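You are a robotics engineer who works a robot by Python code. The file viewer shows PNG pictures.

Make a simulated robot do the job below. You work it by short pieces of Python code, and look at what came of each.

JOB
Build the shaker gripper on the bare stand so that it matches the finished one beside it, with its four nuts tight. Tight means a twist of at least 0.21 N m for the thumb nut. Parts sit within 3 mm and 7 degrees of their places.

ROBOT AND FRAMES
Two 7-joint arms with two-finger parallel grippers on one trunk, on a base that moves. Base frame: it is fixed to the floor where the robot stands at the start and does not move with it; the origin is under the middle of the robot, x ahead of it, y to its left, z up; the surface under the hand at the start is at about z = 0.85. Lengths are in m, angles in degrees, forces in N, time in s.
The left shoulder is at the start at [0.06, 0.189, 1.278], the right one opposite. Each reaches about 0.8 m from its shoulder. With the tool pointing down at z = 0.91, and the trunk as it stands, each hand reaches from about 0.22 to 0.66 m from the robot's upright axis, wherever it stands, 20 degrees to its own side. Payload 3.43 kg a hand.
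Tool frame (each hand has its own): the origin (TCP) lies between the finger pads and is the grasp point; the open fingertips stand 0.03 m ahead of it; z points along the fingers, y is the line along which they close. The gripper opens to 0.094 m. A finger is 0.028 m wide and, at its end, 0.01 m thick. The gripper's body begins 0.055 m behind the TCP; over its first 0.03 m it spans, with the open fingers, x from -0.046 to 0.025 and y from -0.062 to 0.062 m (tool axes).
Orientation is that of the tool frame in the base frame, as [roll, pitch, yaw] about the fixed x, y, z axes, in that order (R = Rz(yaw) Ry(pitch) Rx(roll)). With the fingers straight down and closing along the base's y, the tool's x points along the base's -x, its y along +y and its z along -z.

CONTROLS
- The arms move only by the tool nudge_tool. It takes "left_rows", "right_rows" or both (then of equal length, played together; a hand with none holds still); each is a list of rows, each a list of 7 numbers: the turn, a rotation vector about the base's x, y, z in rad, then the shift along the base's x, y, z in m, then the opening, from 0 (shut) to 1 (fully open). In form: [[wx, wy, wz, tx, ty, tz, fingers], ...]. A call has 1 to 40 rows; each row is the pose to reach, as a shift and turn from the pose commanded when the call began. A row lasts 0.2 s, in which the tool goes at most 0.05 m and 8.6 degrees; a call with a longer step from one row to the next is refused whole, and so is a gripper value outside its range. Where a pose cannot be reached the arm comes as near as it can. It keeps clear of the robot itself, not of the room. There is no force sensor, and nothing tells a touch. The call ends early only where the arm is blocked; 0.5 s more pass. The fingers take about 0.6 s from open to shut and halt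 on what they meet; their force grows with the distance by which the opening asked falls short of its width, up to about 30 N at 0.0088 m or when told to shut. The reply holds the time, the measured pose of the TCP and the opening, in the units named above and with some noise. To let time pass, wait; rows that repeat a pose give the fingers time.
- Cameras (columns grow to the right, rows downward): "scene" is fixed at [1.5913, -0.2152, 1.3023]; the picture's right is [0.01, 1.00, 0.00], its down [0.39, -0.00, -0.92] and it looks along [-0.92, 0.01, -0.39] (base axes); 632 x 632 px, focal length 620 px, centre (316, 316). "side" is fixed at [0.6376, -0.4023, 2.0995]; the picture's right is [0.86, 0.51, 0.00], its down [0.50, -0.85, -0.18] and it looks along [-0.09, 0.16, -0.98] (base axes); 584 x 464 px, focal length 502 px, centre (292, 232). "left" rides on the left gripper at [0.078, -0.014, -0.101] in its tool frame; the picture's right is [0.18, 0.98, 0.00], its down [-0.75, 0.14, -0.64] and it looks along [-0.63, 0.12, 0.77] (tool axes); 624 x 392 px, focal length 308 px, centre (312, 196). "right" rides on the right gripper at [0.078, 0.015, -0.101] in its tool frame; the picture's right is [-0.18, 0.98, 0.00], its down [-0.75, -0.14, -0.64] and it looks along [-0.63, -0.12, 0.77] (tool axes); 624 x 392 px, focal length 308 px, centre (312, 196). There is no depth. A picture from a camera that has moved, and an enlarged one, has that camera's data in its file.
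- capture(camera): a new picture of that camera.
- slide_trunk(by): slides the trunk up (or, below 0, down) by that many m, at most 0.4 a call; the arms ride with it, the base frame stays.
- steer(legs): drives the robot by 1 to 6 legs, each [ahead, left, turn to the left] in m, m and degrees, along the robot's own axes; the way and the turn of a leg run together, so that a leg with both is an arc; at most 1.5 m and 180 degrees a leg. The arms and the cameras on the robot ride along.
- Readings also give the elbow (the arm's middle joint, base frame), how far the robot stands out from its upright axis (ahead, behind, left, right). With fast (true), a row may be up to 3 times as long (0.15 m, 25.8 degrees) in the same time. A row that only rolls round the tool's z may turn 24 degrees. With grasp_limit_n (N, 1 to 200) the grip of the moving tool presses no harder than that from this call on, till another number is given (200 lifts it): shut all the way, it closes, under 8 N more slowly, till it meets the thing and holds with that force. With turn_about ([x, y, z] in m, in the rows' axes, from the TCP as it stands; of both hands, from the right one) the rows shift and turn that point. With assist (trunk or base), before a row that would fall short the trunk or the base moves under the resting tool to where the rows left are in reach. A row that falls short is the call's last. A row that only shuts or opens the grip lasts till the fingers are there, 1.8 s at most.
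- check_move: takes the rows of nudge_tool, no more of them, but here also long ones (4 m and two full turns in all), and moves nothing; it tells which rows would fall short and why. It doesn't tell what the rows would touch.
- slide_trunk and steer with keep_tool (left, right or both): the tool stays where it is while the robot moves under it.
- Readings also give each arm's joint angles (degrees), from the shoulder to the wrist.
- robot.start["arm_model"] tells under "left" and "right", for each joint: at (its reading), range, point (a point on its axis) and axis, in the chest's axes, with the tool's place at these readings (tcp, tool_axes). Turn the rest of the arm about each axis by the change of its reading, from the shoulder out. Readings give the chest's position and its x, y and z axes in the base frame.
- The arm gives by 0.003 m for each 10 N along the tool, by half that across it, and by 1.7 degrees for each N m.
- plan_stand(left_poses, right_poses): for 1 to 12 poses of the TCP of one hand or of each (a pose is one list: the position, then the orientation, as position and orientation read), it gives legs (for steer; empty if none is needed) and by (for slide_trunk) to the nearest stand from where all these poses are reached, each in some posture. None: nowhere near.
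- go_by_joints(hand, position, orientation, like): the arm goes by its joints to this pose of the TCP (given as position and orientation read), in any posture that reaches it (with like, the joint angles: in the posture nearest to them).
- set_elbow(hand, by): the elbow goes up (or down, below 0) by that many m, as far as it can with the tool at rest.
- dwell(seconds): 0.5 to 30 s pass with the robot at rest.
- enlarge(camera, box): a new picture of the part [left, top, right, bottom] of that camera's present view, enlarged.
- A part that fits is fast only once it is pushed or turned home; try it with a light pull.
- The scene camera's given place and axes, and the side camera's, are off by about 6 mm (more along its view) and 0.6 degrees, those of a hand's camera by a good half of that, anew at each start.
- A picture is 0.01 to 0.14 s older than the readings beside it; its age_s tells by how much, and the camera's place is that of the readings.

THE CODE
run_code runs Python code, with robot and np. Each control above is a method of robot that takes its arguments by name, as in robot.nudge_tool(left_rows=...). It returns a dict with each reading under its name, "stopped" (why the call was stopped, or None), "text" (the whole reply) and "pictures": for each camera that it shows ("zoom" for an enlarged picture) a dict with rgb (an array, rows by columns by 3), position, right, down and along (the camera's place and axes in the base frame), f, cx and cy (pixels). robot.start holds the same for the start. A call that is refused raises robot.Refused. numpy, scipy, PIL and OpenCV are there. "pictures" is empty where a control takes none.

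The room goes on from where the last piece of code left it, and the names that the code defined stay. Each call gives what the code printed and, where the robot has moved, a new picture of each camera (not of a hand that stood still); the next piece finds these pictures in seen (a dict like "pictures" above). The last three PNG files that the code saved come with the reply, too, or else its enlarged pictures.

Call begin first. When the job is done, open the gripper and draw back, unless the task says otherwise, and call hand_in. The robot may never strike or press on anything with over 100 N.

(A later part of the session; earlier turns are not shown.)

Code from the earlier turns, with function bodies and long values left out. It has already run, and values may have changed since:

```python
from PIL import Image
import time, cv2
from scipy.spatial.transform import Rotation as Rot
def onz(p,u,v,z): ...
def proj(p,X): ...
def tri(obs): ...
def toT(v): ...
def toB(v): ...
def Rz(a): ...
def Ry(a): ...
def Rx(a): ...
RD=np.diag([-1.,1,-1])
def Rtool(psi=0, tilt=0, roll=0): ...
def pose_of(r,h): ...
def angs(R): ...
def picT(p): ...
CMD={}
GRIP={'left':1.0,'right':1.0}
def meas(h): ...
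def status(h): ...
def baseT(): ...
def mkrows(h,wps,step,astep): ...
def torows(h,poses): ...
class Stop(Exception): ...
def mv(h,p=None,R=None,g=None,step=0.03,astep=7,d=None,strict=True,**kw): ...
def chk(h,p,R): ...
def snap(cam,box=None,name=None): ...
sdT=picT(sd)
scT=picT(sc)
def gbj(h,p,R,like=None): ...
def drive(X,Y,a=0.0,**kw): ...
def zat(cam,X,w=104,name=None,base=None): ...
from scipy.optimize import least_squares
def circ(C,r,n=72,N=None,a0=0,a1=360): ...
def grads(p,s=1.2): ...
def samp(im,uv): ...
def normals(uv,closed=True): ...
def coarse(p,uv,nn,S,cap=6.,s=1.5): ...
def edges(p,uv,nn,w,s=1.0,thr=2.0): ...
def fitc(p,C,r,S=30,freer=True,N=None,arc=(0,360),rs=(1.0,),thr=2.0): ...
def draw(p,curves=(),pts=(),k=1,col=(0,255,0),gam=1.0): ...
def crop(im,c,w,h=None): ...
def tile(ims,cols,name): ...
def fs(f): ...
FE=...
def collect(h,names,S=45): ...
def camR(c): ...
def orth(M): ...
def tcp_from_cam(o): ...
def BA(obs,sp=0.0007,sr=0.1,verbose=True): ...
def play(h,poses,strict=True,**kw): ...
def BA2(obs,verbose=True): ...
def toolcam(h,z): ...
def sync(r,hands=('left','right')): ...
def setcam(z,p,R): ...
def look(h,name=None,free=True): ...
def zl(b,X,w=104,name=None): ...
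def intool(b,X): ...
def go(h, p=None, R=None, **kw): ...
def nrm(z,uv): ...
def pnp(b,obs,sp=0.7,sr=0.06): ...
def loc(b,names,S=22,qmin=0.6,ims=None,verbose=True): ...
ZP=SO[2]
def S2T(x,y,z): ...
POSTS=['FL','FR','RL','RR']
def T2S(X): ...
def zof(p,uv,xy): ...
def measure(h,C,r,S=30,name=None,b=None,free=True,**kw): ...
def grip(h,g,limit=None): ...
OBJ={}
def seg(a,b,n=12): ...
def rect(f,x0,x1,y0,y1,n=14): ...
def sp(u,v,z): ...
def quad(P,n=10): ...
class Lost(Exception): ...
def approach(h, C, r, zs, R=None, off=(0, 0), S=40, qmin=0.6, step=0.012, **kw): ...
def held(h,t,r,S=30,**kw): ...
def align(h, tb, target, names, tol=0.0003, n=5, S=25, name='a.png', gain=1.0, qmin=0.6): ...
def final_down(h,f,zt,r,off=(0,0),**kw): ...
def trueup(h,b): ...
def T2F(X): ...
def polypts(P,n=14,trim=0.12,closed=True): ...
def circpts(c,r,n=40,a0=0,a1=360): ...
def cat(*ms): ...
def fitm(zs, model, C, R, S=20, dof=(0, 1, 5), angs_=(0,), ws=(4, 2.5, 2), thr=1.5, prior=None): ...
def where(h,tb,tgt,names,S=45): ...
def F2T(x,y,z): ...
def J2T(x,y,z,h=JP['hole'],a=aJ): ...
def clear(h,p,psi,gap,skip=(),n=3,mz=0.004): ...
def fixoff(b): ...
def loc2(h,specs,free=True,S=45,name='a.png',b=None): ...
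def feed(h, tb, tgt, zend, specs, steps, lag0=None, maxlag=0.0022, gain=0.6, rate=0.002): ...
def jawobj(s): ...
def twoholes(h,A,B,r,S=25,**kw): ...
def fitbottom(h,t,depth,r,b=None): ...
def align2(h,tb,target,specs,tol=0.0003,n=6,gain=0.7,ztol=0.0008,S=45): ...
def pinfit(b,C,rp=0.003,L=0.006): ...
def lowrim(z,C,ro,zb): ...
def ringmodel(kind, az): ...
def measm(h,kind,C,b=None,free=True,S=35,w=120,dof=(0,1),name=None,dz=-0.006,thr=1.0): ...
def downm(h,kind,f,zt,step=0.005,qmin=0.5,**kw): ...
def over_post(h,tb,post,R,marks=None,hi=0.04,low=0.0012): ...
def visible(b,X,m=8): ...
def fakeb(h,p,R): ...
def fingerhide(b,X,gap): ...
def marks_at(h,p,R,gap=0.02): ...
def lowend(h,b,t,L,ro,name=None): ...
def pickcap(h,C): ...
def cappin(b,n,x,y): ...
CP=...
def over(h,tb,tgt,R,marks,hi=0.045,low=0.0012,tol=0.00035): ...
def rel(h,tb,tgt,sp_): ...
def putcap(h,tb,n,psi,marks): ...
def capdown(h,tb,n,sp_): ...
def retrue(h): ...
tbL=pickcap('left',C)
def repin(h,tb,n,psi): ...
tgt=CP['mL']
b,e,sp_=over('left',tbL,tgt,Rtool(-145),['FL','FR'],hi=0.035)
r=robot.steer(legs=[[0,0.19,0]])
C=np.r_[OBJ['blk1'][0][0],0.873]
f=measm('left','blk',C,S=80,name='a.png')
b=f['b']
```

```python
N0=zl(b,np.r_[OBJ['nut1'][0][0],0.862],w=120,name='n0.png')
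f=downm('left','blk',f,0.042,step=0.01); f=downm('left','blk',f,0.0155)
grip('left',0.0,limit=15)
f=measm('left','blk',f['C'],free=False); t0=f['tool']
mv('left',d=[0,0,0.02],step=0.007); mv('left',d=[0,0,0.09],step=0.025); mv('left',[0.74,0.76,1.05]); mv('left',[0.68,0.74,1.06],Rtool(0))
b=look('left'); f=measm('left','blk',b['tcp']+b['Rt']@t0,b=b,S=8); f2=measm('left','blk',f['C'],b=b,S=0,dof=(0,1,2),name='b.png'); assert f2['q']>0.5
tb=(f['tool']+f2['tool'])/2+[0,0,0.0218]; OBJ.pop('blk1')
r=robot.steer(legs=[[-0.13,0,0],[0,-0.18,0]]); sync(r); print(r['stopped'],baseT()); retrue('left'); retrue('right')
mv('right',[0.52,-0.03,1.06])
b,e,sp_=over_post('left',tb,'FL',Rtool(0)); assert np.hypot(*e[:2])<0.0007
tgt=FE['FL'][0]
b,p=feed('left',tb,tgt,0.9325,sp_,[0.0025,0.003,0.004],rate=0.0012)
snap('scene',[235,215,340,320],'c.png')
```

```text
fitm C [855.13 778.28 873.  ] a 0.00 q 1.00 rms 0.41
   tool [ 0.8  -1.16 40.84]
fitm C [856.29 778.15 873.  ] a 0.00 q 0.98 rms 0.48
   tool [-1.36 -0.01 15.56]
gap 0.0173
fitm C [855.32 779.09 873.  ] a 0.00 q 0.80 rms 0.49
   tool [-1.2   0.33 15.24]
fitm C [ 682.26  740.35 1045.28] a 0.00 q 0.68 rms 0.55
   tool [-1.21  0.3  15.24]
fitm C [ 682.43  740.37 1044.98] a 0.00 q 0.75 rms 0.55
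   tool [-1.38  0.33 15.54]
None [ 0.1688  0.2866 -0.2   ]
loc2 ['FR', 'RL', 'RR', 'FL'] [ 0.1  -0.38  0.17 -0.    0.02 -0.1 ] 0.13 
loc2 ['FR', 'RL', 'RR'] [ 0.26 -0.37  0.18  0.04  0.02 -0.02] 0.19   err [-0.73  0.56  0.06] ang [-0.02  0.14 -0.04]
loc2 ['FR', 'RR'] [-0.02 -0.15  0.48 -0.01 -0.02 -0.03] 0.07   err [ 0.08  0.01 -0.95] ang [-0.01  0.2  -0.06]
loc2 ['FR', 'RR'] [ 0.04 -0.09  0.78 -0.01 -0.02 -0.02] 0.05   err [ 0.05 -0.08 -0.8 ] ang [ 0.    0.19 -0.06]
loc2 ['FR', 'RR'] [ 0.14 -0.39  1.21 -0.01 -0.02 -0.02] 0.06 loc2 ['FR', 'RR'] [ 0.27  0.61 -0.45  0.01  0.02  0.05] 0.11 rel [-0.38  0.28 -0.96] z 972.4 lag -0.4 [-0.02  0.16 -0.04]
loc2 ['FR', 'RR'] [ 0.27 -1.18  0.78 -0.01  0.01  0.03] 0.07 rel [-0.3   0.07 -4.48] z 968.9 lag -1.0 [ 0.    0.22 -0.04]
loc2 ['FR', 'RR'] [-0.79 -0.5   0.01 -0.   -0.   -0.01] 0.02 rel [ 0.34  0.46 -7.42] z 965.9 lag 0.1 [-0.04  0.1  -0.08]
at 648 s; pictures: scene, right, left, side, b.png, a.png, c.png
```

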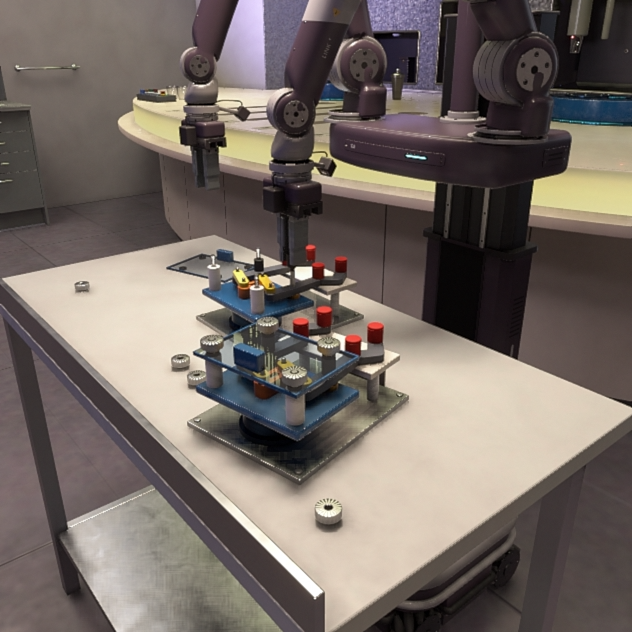

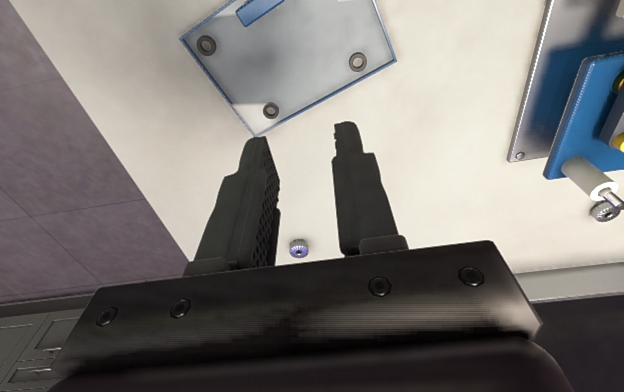

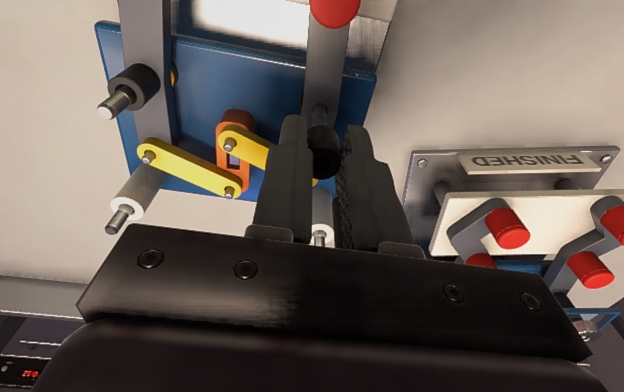

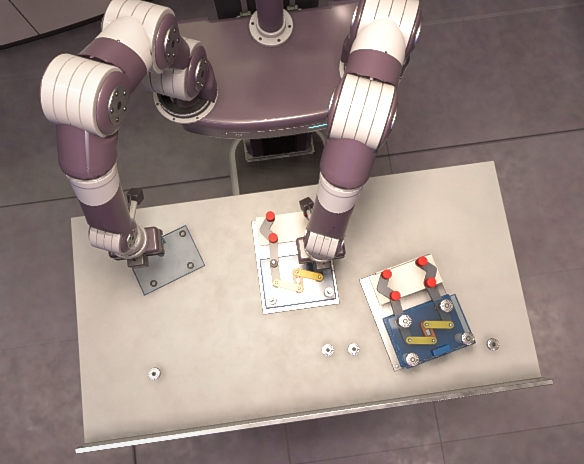

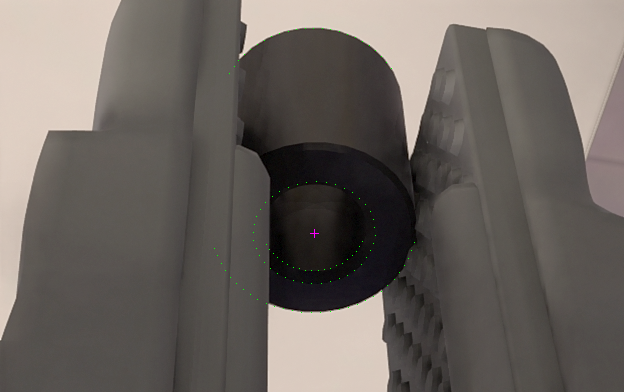

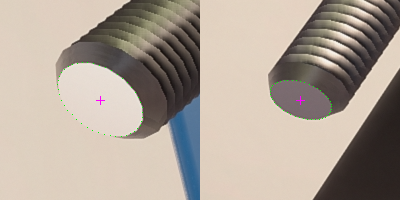

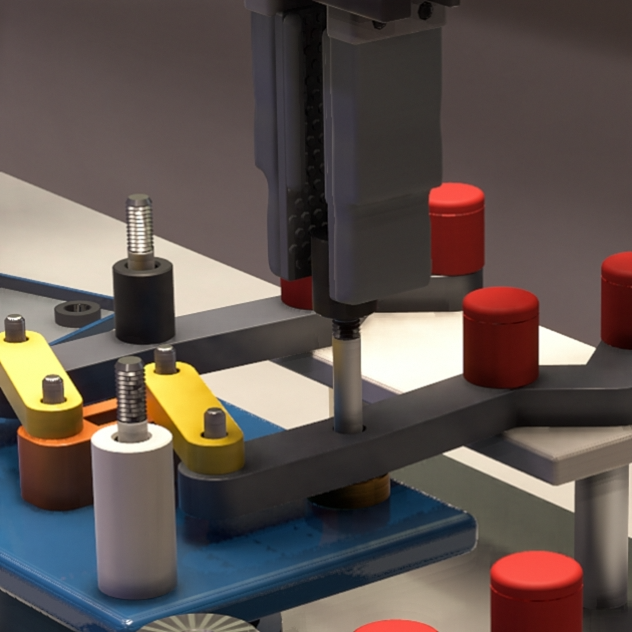

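```python
b,p=feed('left',tb,tgt,0.932,sp_,[0.008,0.008,0.01,0.012])
mv('left',d=[0,0,0.931-p[2]-0.001],step=0.001); rel('left',tb,tgt,sp_)
grip('left',0.30); mv('left',d=[0,0,0.03],step=0.006); mv('left',d=[0,0,0.06],step=0.02)
OBJ['blkFL']=([FE['FL'][0][:2]],0.009,0.953)
mv('left',S2T(-85,0,1.06),Rtool(0),g=0.0)
b=loc2('left',[(n,None) for n in POSTS]); print()
ims=[]
for n in CP:
    f=measm('left','cap',np.r_[CP[n][:2],0.931],b=b,S=25,dz=0.012,w=110); print(n,T2S(f['C'])); ims.append(cv2.resize(f['im'],None,fx=.5,fy=.5))
tile(ims,4,'b.png')
mv('left',S2T(20,0,1.05),Rtool(0),g=1.0); b=loc2('left',[(n,None) for n in POSTS]); zl(b,S2T(40,0,0.93),w=260,name='c.png')
```

```text
loc2 ['FR', 'RR'] [-0.79 -0.51  0.01 -0.   -0.   -0.01] 0.02 loc2 ['FR', 'RR'] [-0.01 -0.49  0.31 -0.    0.    0.01] 0.02 rel [ -0.89  -0.   -15.32] z 958.0 lag 0.1 [-0.02  0.13 -0.04]
loc2 ['FR', 'RR'] [-0.34 -0.02 -0.17  0.    0.    0.  ] 0.01 rel [ -0.27   0.37 -23.9 ] z 949.5 lag -0.5 [-0.03  0.18 -0.09]
loc2 ['FR', 'RR'] [ 0.21 -0.35  0.32 -0.   -0.01 -0.01] 0.03 rel [  0.12   0.39 -33.6 ] z 939.8 lag -0.2 [-0.03  0.14 -0.05]
loc2 ['FR', 'RR'] [-0.24  0.29  0.16  0.    0.01  0.03] 0.06 rel [ -0.49   0.62 -41.93] z 931.4 lag -0.7 [-0.06  0.17 -0.15]
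loc2 ['FR', 'RR'] [-0.22  0.25  0.16  0.    0.02  0.05] 0.09 rel [ -0.37   0.4  -42.32] z 931.0  true-cmd z 0.8 [-0.05  0.13 -0.07]
gap 0.0284
loc2 ['FR'] [-0.76  0.09 -0.66  0.    0.01 -0.  ] 0.02 
fitm C [510.82 231.65 931.  ] a 0.00 q 0.99 rms 0.37
   tool [-24.97 -44.41 128.08]
mR [-59.8287 -44.0965 931.    ]
fitm C [458.86 231.82 931.  ] a 0.00 q 1.00 rms 0.33
   tool [ 26.99 -44.23 127.83]
tR [-111.7933  -44.0946  931.    ]
fitm C [511.36 320.66 931.  ] a 0.00 q 0.99 rms 0.38
   tool [-25.54  44.6  128.08]
mL [-59.5707  44.9118 931.    ]
fitm C [459.44 321.26 931.  ] a 0.00 q 0.99 rms 0.28
   tool [ 26.38  45.21 127.83]
tL [-111.4931   45.3481  931.    ]
loc2 ['FL', 'FR', 'RL'] [-0.16  0.71 -0.3  -0.01  0.07 -0.06] 0.27
at 660 s; pictures: scene, left, side, b.png, a.png, c.png
```

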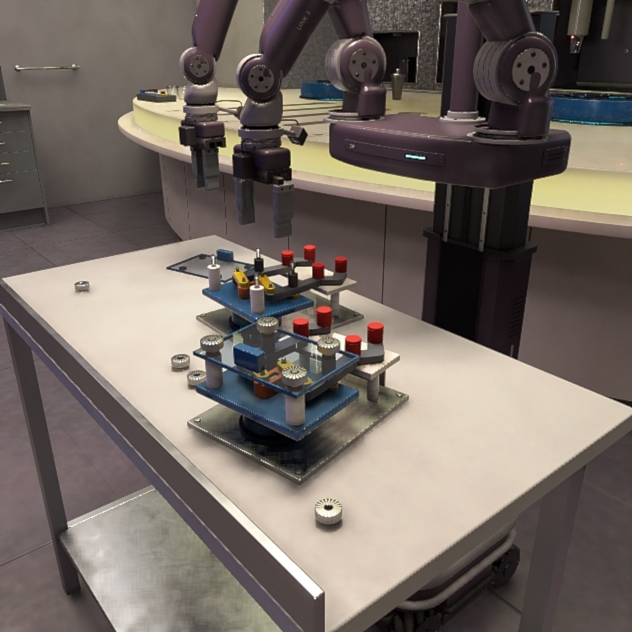

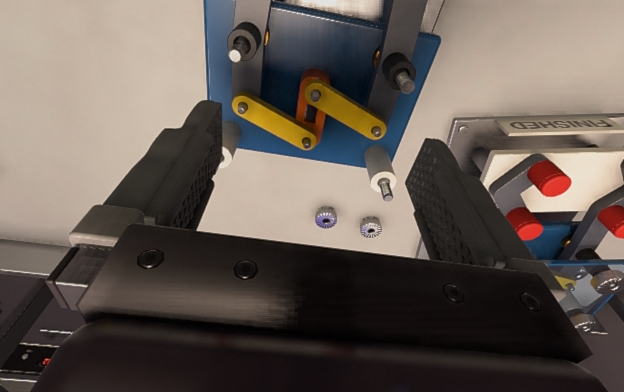

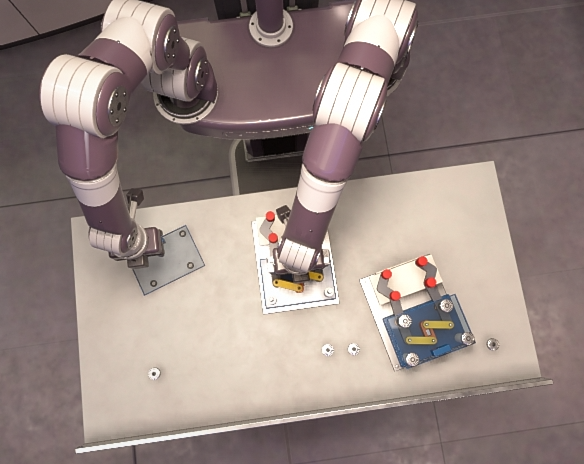

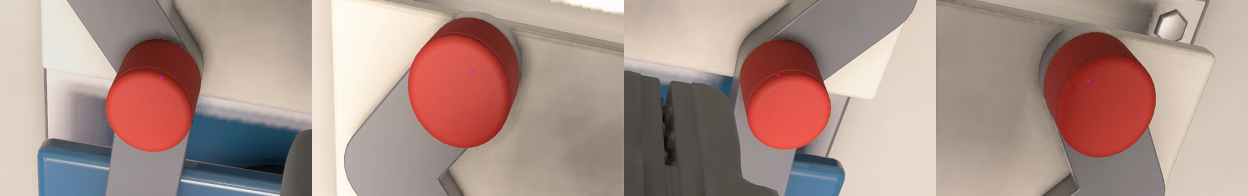

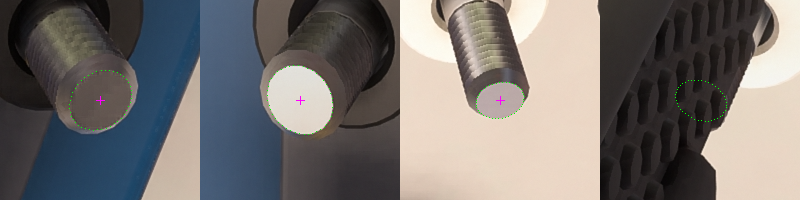

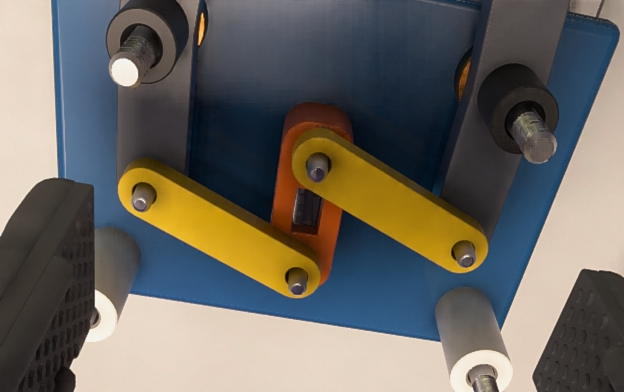

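```python
mv('left',[0.50,0.60,1.07],Rtool(0))
drive(0.12,0.20); retrue('left'); retrue('right')
mv('right',[0.47,-0.05,1.02],Rtool(18),g=1.0); status('right')
KA=look('right'); C0=zl(KA,[0.50,-0.04,0.857],w=330,name='a.png')
mv('right',[0.47,-0.06,1.02],Rtool(108)); status('right')
KB=look('right'); C1=zl(KB,[0.50,-0.04,0.857],w=330,name='b.png')
```

```text
base [0.1183 0.2058 0.1   ]
right t 665.8 pos [ 0.4703 -0.0481  1.0199] ang [18.1 -0.  -0.3] gap 0.0934 err mm [ 0.3  1.9 -0.1] J [11.9, 15.5, 39.6, 110.5, -0.1, 14.2, -29.9]
right t 668.7 pos [ 0.47   -0.059   1.0201] ang [108.1   0.1   0.3] gap 0.0934 err mm [-0.   1.   0.1] J [14.2, 16.1, 39.5, 109.2, 0.0, 15.3, -122.4]
at 669 s; pictures: scene, right, left, side, a.png, b.png
```

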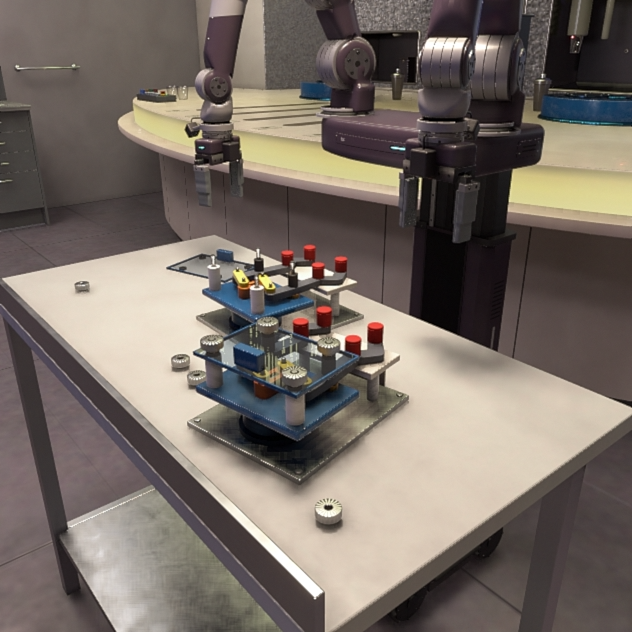

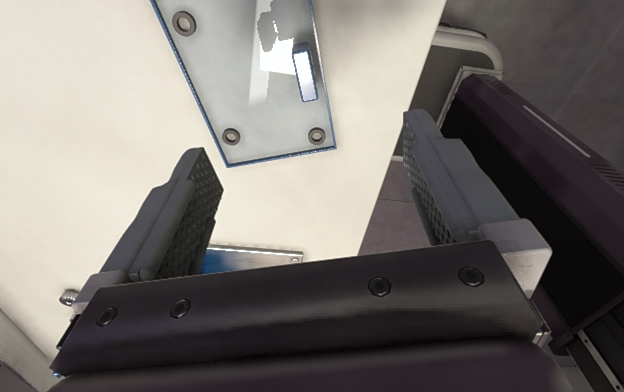

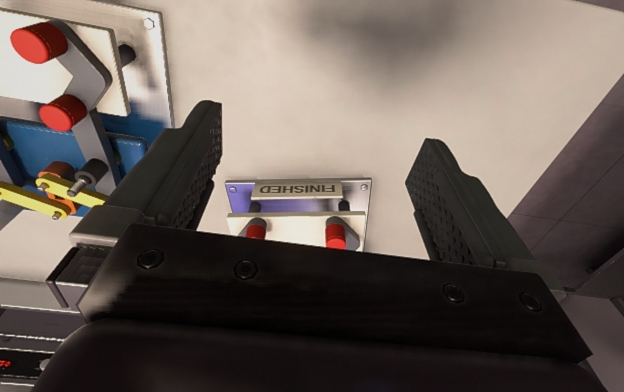

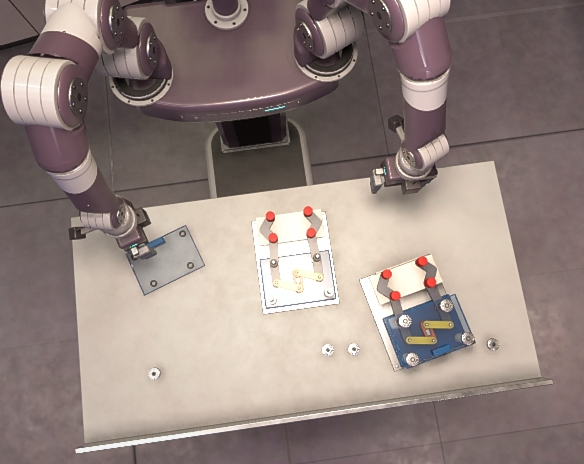

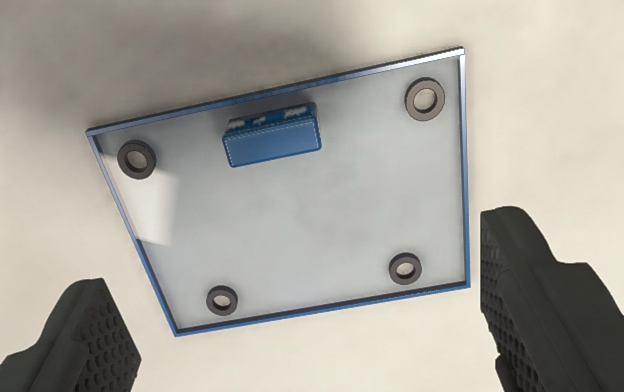

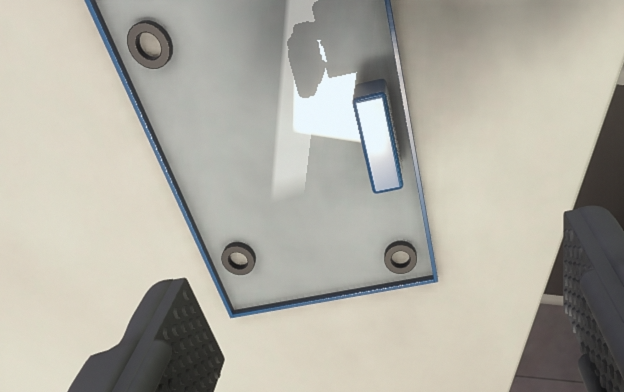

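```python
B={}
for k_,(a,b_) in dict(f1=((222,301),(149,45)),f2=((405,270),(238,259)),r2=((425,99),(400,258)),t1=((223,135),(386,94)),t2=((318,119),(403,189)),t3=((322,150),(373,193)),t4=((231,168),(354,99)),c=((470,287),(231,317))).items():
    B[k_],e=tri([(C0,*a),(C1,*b_)]); print(k_,B[k_]*1000,e)
B['r1']=onz(C0,136,161,B['r2'][2])
d=B['f1']-B['f2']; aC=np.degrees(np.arctan2(d[1],d[0]))-90; oC=(B['f1']+B['f2'])/2; print(aC,np.linalg.norm(d))
for k_ in B: print(k_,np.r_[(Rz(-aC)@(B[k_]-oC))[:2],B[k_][2]]*1000)
zs=[zl(KB,B[k_]) for k_ in('f1','f2')]; tile([crop(z['rgb'],(312,196),300) for z in zs]+[crop(snap('scene',[165,235,270,300])['rgb'],(316,316),600,300)],3,'a.png')
```

```text
f1 [566.2431 -79.6803 856.1833] [array([0.5, 0.7]), array([ 0.8, -0.8])]
f2 [534.8126  13.8568 856.5465] [array([0.3, 0.5]), array([ 0.4, -0.5])]
r2 [452.7523   3.4446 855.6907] [array([0.8, 1.3]), array([ 0.9, -0.8])]
t1 [470.1497 -79.5166 880.5301] [array([0.7, 0.9]), array([ 0.8, -0.8])]
t2 [458.7411 -42.7152 881.0108] [array([-0. , -0.1]), array([-0.1,  0. ])]
t3 [471.0498 -39.2001 880.1166] [array([0.3, 0.5]), array([ 0.4, -0.4])]
t4 [482.5354 -76.0344 881.3293] [array([-0.1, -0.1]), array([-0.1,  0.1])]
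c [539.987   50.0323 857.3433] [array([0.2, 0.4]), array([ 0.3, -0.3])]
-161.4264987447154 0.09867728741496662
f1 [  0.      49.3383 856.1833]
f2 [  0.     -49.3383 856.5465]
r2 [ 81.1028 -65.6063 855.6907]
t1 [ 91.0363  18.5753 880.5301]
t2 [ 90.1287 -19.9432 881.0108]
t3 [ 77.3415 -19.3546 880.1166]
t4 [ 78.1865  19.2196 881.3293]
c [-16.4276 -81.9815 857.3433]
r1 [ 80.9392  66.1679 855.6907]
at 669 s; pictures: a.png
```

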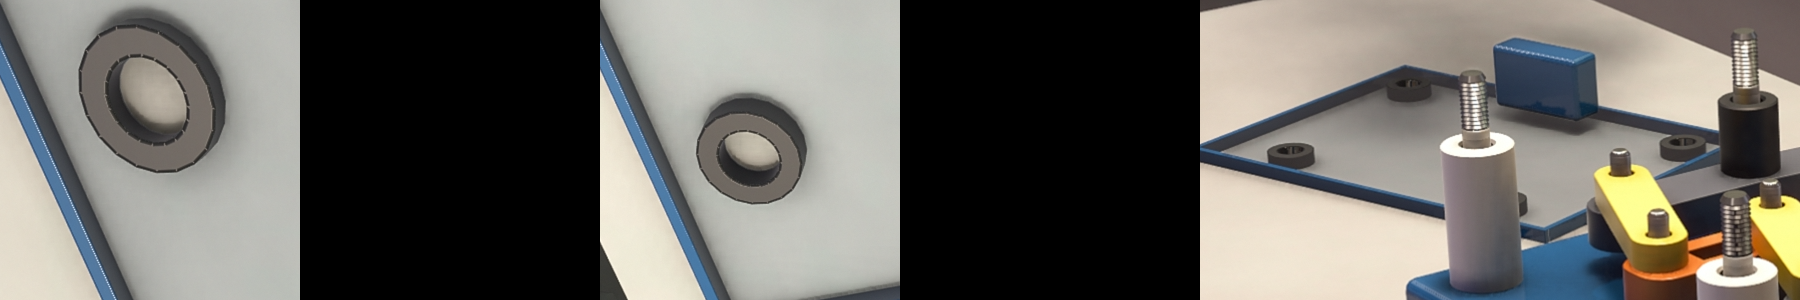

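```python
HOL=dict(FL=(0,50),FR=(0,-50),RL=(82,66),RR=(82,-66))
for psi in (90,-90):
    tcp=S2T(84.4,0,ZP+0.003+0.040); bb=fakeb('right',tcp,Rtool(psi))
    print(psi,{n:(np.round(proj(bb,FE[n][0]+[0,0,0.008])),visible(bb,FE[n][0]+[0,0,0.008]),fingerhide(bb,FE[n][0],0.013)) for n in POSTS})
ims=[]
for z,k_ in zip(zs,('f1','f2')):
    C=onz(z,*proj(z,B[k_]),0.856)
    for r0 in (0.005,0.008):
        f=fitc(z,C,r0,S=25,rs=(0.92,0.96,1,1.04,1.08)); print(k_,fs(f)); ims.append(crop(draw(z,[f['curve']],[f['uv']],k=2,gam=0.7),f['uv']*2,320))
tile(ims,4,'a.png')
```

```text
90 {'FL': (array([465., 198.]), True, False), 'FR': (array([499.,  -2.]), False, False), 'RL': (array([329., 235.]), True, True), 'RR': (array([276.,  -3.]), False, False)}
-90 {'FL': (array([94., 83.]), True, False), 'FR': (array([192., 236.]), True, False), 'RL': (array([264.,  -0.]), False, False), 'RR': (array([322., 236.]), True, True)}
f1 C [566.84 -78.85 856.  ] r 5.16 q 0.99 rms 0.23
f1 C [566.86 -78.85 856.  ] r 8.03 q 1.00 rms 0.33
f2 C [535.18  15.49 856.  ] r 5.16 q 0.64 rms 0.20
f2 C [535.28  15.75 856.  ] r 8.27 q 0.89 rms 0.39
at 669 s; pictures: a.png
```

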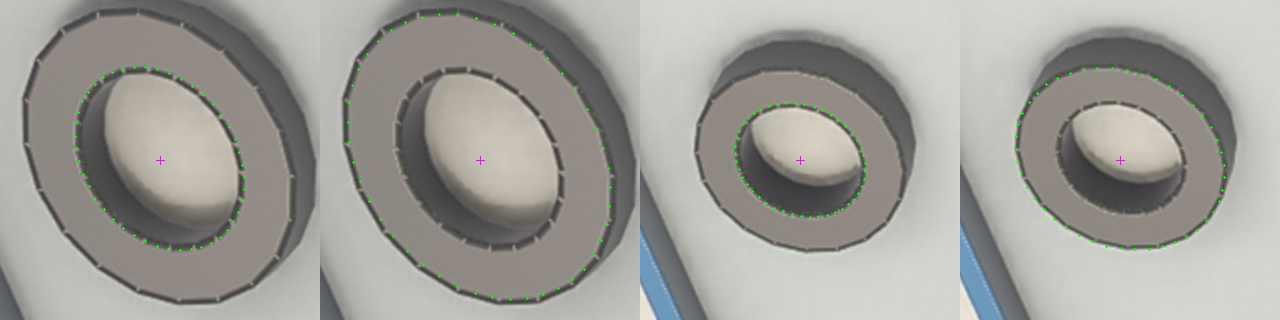

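```python
def covmodel(names):
    ms=[]
    for n in names:
        c=np.r_[np.array(HOL[n])*1e-3,0]; ms+=[circpts(c,0.00516,36),circpts(c,0.00803,44)]
    return cat(*ms)
def meascov(h,b,C,R,dof=(0,1,5),S=30,name='a.png',names=('FL','FR')):
    zs=[]; got=[]
    for n in names:
        X=C+R@np.r_[np.array(HOL[n])*1e-3,0]; z=zl(b,X); zs.append(z)
        m=cat(circpts([0,0,0],0.00516,36),circpts([0,0,0],0.00803,44)); f=fitm(z,m,X,R,S=S,dof=(0,1)); got.append((n,z,proj(z,f['C']),f))
    def res(x):
        v=np.zeros(6); v[list(dof)]=x; c=C+v[:3]*1e-3; r=Rot.from_rotvec(v[3:],degrees=True).as_matrix()@R
        return np.concatenate([proj(z,c+r@np.r_[np.array(HOL[n])*1e-3,0])-uv for n,z,uv,f in got]+[x*0.02])
    o=least_squares(res,np.zeros(len(dof))); v=np.zeros(6); v[list(dof)]=o.x; C2=C+v[:3]*1e-3; R2=Rot.from_rotvec(v[3:],degrees=True).as_matrix()@R
    tile([crop(f['ims'][0],uv,330) for n,z,uv,f in got],len(got),name)
    print('cover',C2*1000,Rot.from_matrix(R2).as_euler('ZYX',degrees=True),'res',np.round(o.fun[:2*len(got)],2)); return C2,R2,min(g[3]['q'] for g in got)
Cc,Rc,q=meascov('right',KB,np.r_[oC[:2],0.856],Rz(aC)); aC=Rot.from_matrix(Rc).as_euler('ZYX',degrees=True)[0]
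G=Cc+Rc@[0.0844,0,0]; psi=aC+270
go('right',np.r_[G[:2],0.97],Rtool(psi),g=0.32); go('right',np.r_[G[:2],0.925],step=0.012); status('right')
b=look('right'); Cc,Rc,q=meascov('right',b,Cc,Rc,dof=(0,1,2,5)); assert q>0.6
zt=zl(b,G+[0,0,0.025],w=150); 
tabm=polypts(np.array([[78.4,-19,25],[90.4,-19,25],[90.4,19,25],[78.4,19,25]])*1e-3)
Image.fromarray(draw(zt,[np.repeat(proj(zt,Cc+tabm[0]@Rc.T),2,0)],gam=0.7)).save('b.png'); print(intool(b,Cc+Rc@[0.0844,0,0])*1000)
```

```text
fitm C [566.85 -78.84 856.  ] a -161.43 q 0.99 rms 0.31
fitm C [535.16  15.5  856.  ] a -161.43 q 0.57 rms 0.27
cover [550.9927 -31.5606 856.    ] [-161.4875    0.        0.    ] res [-0.28 -1.16  0.36  1.93]
right t 670.9 pos [ 0.4721 -0.0572  0.924 ] ang [108.8   0.1   0. ] gap 0.0304 err mm [ 1.3  2.1 -1.1] J [14.0, 31.9, 45.8, 98.6, 2.7, 3.8, -125.3]
fitm C [567.17 -79.23 856.  ] a -161.49 q 0.95 rms 0.39
fitm C [535.21  14.73 856.  ] a -161.49 q 0.66 rms 0.36
cover [551.7317 -31.4374 854.7146] [-161.216    0.       0.   ] res [-0. -0.  0.  0.]
[ 0.8837 -0.4328 70.51  ]
at 671 s; pictures: scene, right, side, a.png, b.png
```

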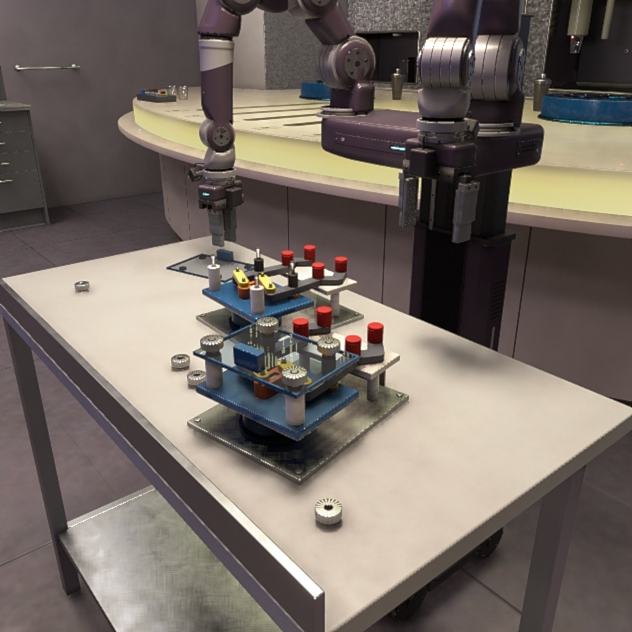

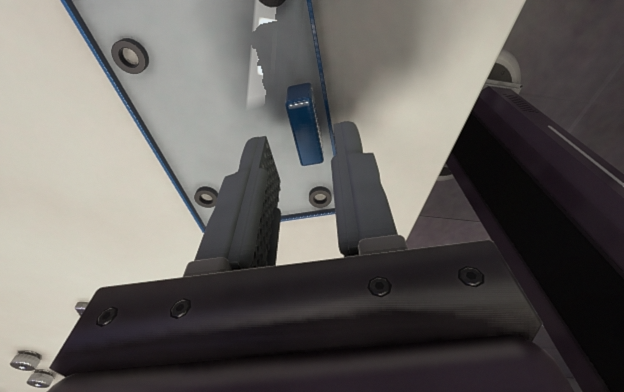

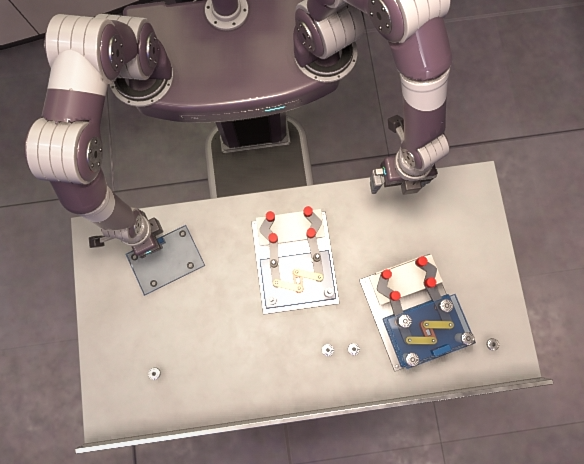

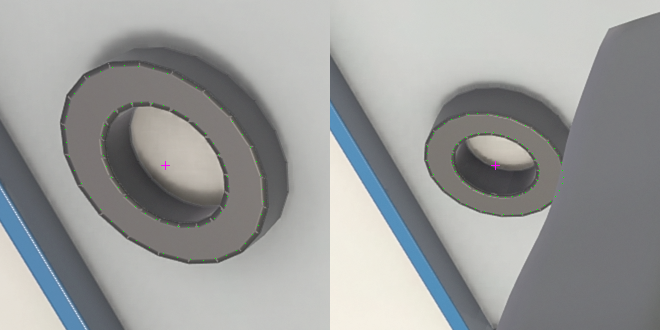

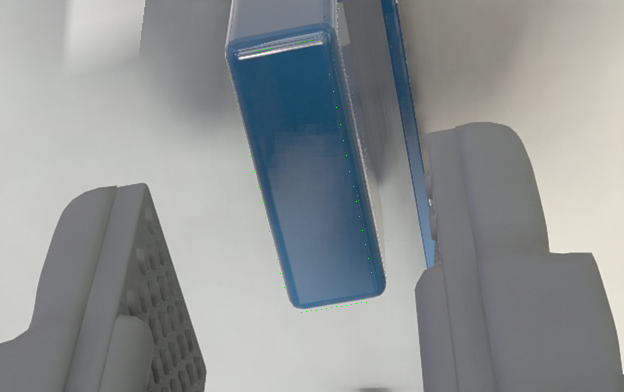

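```python
dd=b['Rt']@np.array([0.0008,0.0001,0]); mv('right',d=[dd[0],dd[1],-0.0365],step=0.005); status('right')
b=look('right'); Cc,Rc,q=meascov('right',b,Cc,Rc,dof=(0,1,2,5)); print(intool(b,Cc+Rc@[0.0852,0,0])*1000)
grip('right',0.0,limit=200); status('right')
b=look('right',free=False); Cc,Rc,q=meascov('right',b,Cc,Rc,dof=(0,1,2,5),S=45); tC0=intool(b,Cc); RC0=b['Rt'].T@Rc; print(tC0*1000,Rot.from_matrix(RD.T@RC0).as_euler('ZYX',degrees=True))
mv('right',d=[0,0,0.012],step=0.003); mv('right',d=[0,0,0.04],step=0.008)
b=look('right'); Cc,Rc,q=meascov('right',b,b['tcp']+b['Rt']@tC0,b['Rt']@RC0,dof=(0,1,2,5),S=45); tC1=intool(b,Cc); RC1=b['Rt'].T@Rc; print(tC1*1000,Rot.from_matrix(RD.T@RC1).as_euler('ZYX',degrees=True))
snap('scene',[155,175,275,295],'b.png')
```

```text
right t 672.8 pos [ 0.4721 -0.0587  0.889 ] ang [108.8   0.1   0.1] gap 0.0304 err mm [1.1 1.3 0.4] J [14.3, 37.8, 49.1, 91.6, 5.6, 1.7, -128.5]
fitm C [567.85 -77.74 854.71] a -161.22 q 0.53 rms 0.61
fitm C [535.6   17.47 854.71] a -161.22 q 0.71 rms 0.60
cover [551.3422 -30.7193 855.4259] [-161.2883    0.        0.    ] res [-0.  0. -0. -0.]
[-1.0617  0.5618 33.4889]
gap 0.0133
right t 673.9 pos [ 0.4703 -0.0598  0.8899] ang [108.8   0.1   0.1] gap 0.0133 err mm [-0.6  0.3  1.3] J [14.2, 37.7, 48.9, 91.8, 5.4, 1.6, -128.2]
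fitm C [567.47 -77.93 855.43] a -161.29 q 0.53 rms 0.59
fitm C [535.29  17.14 855.43] a -161.29 q 0.85 rms 0.58
cover [551.1161 -30.7995 855.9179] [-161.3006    0.        0.    ] res [ 0.  0. -0. -0.]
[ -1.0526 -85.0622  33.8436] [89.9991  0.0677  0.1579]
fitm C [567.42 -78.37 906.77] a -161.41 q 0.75 rms 0.70
fitm C [535.56  16.47 906.93] a -161.41 q 0.71 rms 0.50
cover [551.4545 -31.0053 906.9208] [-161.4349   -0.1165   -0.0913] res [ 0.  0. -0. -0.]
[ -0.9294 -84.9919  33.776 ] [89.9786  0.0678  0.1579]
at 677 s; pictures: scene, right, side, a.png, b.png
```

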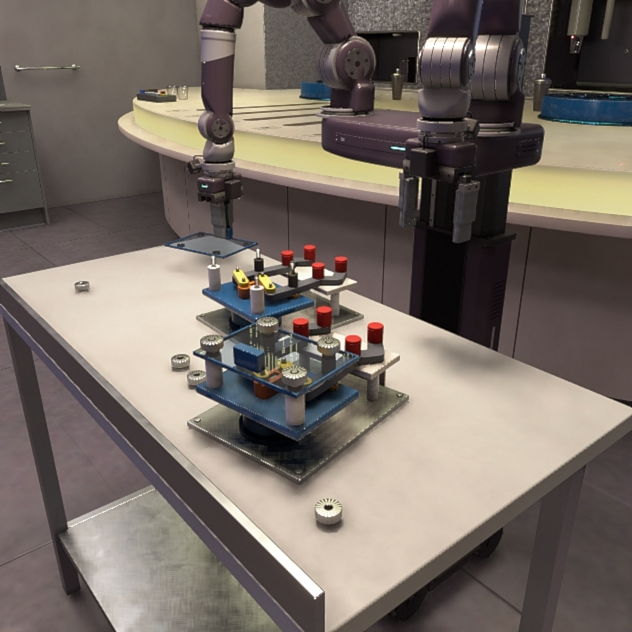

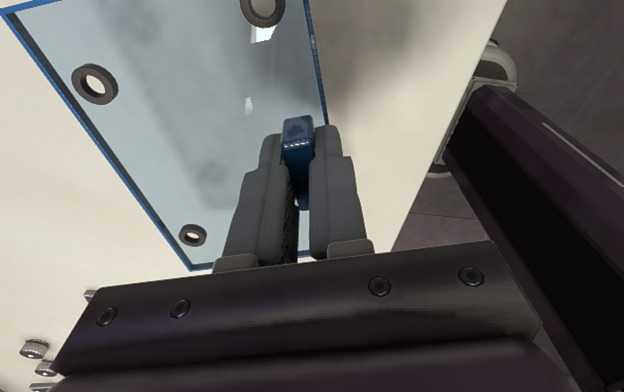

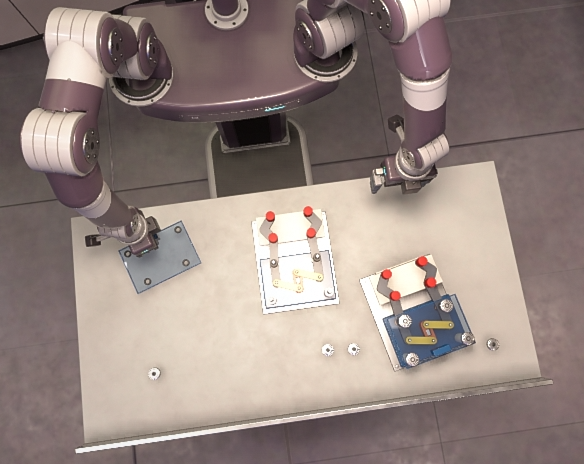

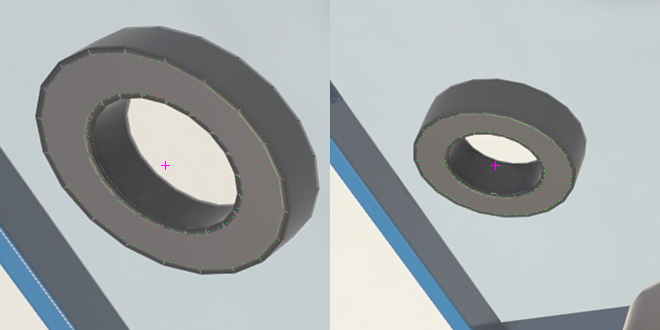

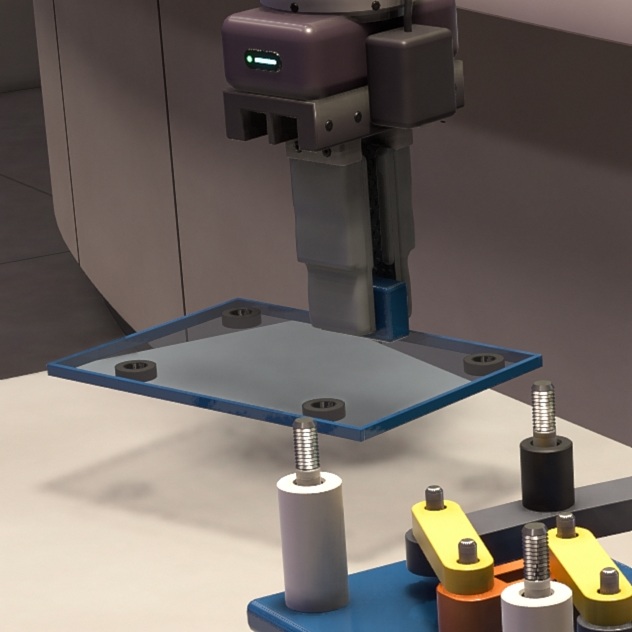

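```python
s=open('lib2.py').read(); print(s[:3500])
status('right'); status('left'); print(baseT())
b=look('right','a.png'); p=snap('scene',None,'b.png'); p=snap('side',None,'c.png')
```

```text
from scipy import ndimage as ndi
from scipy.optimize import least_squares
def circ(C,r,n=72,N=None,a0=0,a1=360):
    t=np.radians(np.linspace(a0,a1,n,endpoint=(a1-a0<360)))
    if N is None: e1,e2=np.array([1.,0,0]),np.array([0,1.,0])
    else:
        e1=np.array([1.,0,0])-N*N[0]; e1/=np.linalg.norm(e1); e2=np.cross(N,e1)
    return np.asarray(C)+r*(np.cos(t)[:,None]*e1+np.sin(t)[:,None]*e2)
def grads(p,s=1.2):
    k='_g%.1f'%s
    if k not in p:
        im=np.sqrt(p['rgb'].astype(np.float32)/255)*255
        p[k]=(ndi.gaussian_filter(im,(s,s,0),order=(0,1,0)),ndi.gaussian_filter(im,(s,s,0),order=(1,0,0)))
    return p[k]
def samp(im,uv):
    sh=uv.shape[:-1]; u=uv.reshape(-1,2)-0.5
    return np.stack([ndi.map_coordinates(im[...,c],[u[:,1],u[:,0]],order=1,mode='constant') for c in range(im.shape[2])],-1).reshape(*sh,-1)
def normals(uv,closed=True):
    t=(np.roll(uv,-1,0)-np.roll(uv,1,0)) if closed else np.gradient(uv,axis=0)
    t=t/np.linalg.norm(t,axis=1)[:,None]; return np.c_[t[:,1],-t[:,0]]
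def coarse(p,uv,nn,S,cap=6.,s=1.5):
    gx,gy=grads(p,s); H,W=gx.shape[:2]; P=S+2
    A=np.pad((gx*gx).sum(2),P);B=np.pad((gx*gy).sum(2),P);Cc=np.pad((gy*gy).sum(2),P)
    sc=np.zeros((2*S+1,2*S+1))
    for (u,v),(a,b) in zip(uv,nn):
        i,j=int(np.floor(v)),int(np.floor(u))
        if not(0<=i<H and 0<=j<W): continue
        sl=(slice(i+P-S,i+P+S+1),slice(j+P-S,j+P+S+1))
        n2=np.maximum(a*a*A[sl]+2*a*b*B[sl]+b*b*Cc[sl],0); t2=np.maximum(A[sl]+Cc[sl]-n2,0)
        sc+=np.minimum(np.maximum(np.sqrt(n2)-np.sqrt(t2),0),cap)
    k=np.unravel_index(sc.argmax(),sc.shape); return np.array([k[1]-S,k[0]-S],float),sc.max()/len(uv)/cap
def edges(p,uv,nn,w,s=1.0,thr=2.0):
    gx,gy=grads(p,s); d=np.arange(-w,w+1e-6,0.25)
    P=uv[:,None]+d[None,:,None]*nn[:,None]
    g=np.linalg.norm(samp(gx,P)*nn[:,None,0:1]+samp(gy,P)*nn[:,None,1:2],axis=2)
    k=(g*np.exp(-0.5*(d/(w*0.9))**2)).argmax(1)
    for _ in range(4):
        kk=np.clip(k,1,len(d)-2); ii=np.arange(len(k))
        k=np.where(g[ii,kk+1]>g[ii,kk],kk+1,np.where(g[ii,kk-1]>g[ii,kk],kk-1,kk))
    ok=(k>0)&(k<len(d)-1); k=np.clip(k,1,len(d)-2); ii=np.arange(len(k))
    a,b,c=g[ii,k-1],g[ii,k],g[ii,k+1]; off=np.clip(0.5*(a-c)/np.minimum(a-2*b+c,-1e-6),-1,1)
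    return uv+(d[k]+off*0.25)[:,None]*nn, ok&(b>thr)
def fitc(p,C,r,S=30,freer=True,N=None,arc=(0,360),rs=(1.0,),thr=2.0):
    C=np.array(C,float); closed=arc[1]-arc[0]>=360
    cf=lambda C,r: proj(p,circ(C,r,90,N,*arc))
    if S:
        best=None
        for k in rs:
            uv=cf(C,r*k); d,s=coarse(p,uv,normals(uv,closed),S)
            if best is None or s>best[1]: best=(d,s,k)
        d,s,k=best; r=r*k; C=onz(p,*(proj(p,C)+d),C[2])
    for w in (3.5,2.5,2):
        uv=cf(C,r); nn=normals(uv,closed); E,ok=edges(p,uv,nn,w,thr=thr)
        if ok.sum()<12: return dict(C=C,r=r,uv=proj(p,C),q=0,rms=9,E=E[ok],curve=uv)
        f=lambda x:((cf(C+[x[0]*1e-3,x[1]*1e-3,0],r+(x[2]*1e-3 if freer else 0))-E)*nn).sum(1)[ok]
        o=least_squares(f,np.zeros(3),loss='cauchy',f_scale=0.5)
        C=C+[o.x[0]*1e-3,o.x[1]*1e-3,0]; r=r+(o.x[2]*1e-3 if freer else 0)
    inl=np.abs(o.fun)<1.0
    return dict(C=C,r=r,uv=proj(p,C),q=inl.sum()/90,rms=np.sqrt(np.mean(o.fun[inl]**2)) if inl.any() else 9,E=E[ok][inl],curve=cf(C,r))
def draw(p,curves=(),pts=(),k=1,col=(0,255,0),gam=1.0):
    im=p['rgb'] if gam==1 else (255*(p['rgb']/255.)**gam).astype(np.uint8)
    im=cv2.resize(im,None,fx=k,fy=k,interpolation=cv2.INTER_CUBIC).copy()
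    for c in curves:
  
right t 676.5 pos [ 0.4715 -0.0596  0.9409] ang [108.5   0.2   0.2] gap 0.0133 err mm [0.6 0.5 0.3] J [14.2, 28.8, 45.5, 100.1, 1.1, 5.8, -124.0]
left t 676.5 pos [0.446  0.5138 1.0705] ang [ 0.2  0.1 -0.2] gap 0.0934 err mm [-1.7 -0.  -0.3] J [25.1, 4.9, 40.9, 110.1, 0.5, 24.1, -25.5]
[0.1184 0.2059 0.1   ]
at 677 s; pictures: a.png, b.png, c.png
```

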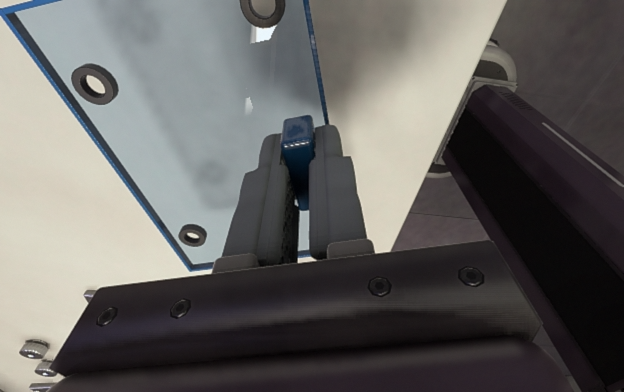

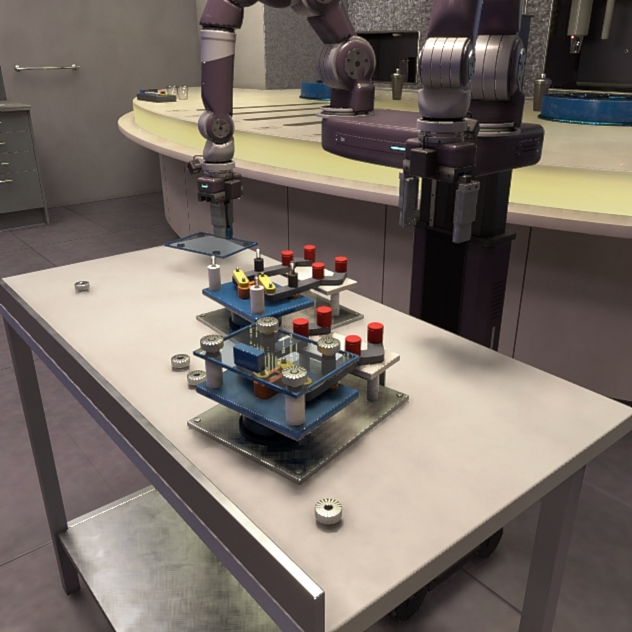

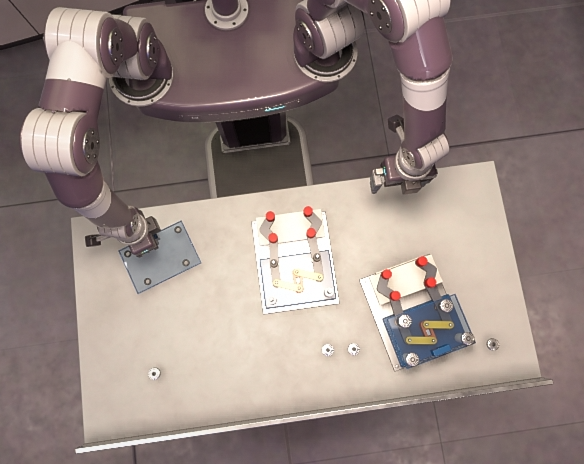

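```python
h='right'
print(GRIP)
mv(h,d=(0,0,0.11),step=0.015)
print(chk(h,CMD[h][0],Rtool(10)))
mv(h,R=Rtool(10),astep=5)
status(h)
print(chk(h,CMD[h][0],Rtool(-90.18)))
mv(h,R=Rtool(-90.18),astep=5)
status(h)
b=look(h)
Cc=b['tcp']+b['Rt']@tC1; Rc=b['Rt']@RC1
print(Cc,Rc)
o=meascov(h,b,Cc,Rc,dof=(0,1,5))
print(o)
```

```text
{'left': 1.0, 'right': 0.0}
every row is in reach
right t 683.0 pos [ 0.4725 -0.0602  1.0507] ang [10.1 -0.  -0. ] gap 0.0133 err mm [ 1.6 -0.2  0.1] J [14.2, 11.4, 37.4, 111.1, 0.0, 20.0, -24.3]
every row is in reach
right t 687.5 pos [ 0.4721 -0.0601  1.0512] ang [-90.1   0.1   0. ] gap 0.0133 err mm [1.2 0.  0.6] J [14.2, 11.2, 37.6, 111.1, -0.1, 19.9, 76.0]
[ 0.3864 -0.0601  1.0171] [[ 1.      0.0024  0.0007]
 [-0.0024  1.     -0.0009]
 [-0.0007  0.0009  1.    ]]
fitm C [ 386.66   -9.97 1017.12] a -0.14 q 0.78 rms 0.70
fitm C [ 386.33 -109.95 1017.04] a -0.14 q 0.81 rms 0.42
cover [ 386.4937  -59.9691 1017.0796] [-0.1967  0.0403  0.0493] res [-0.01 -0.05  0.02  0.12]
(array([ 0.3865, -0.06  ,  1.0171]), array([[ 1.    ,  0.0034,  0.0007],
       [-0.0034,  1.    , -0.0009],
       [-0.0007,  0.0009,  1.    ]]), np.float64(0.775))
at 687 s; pictures: scene, right, side, a.png
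```

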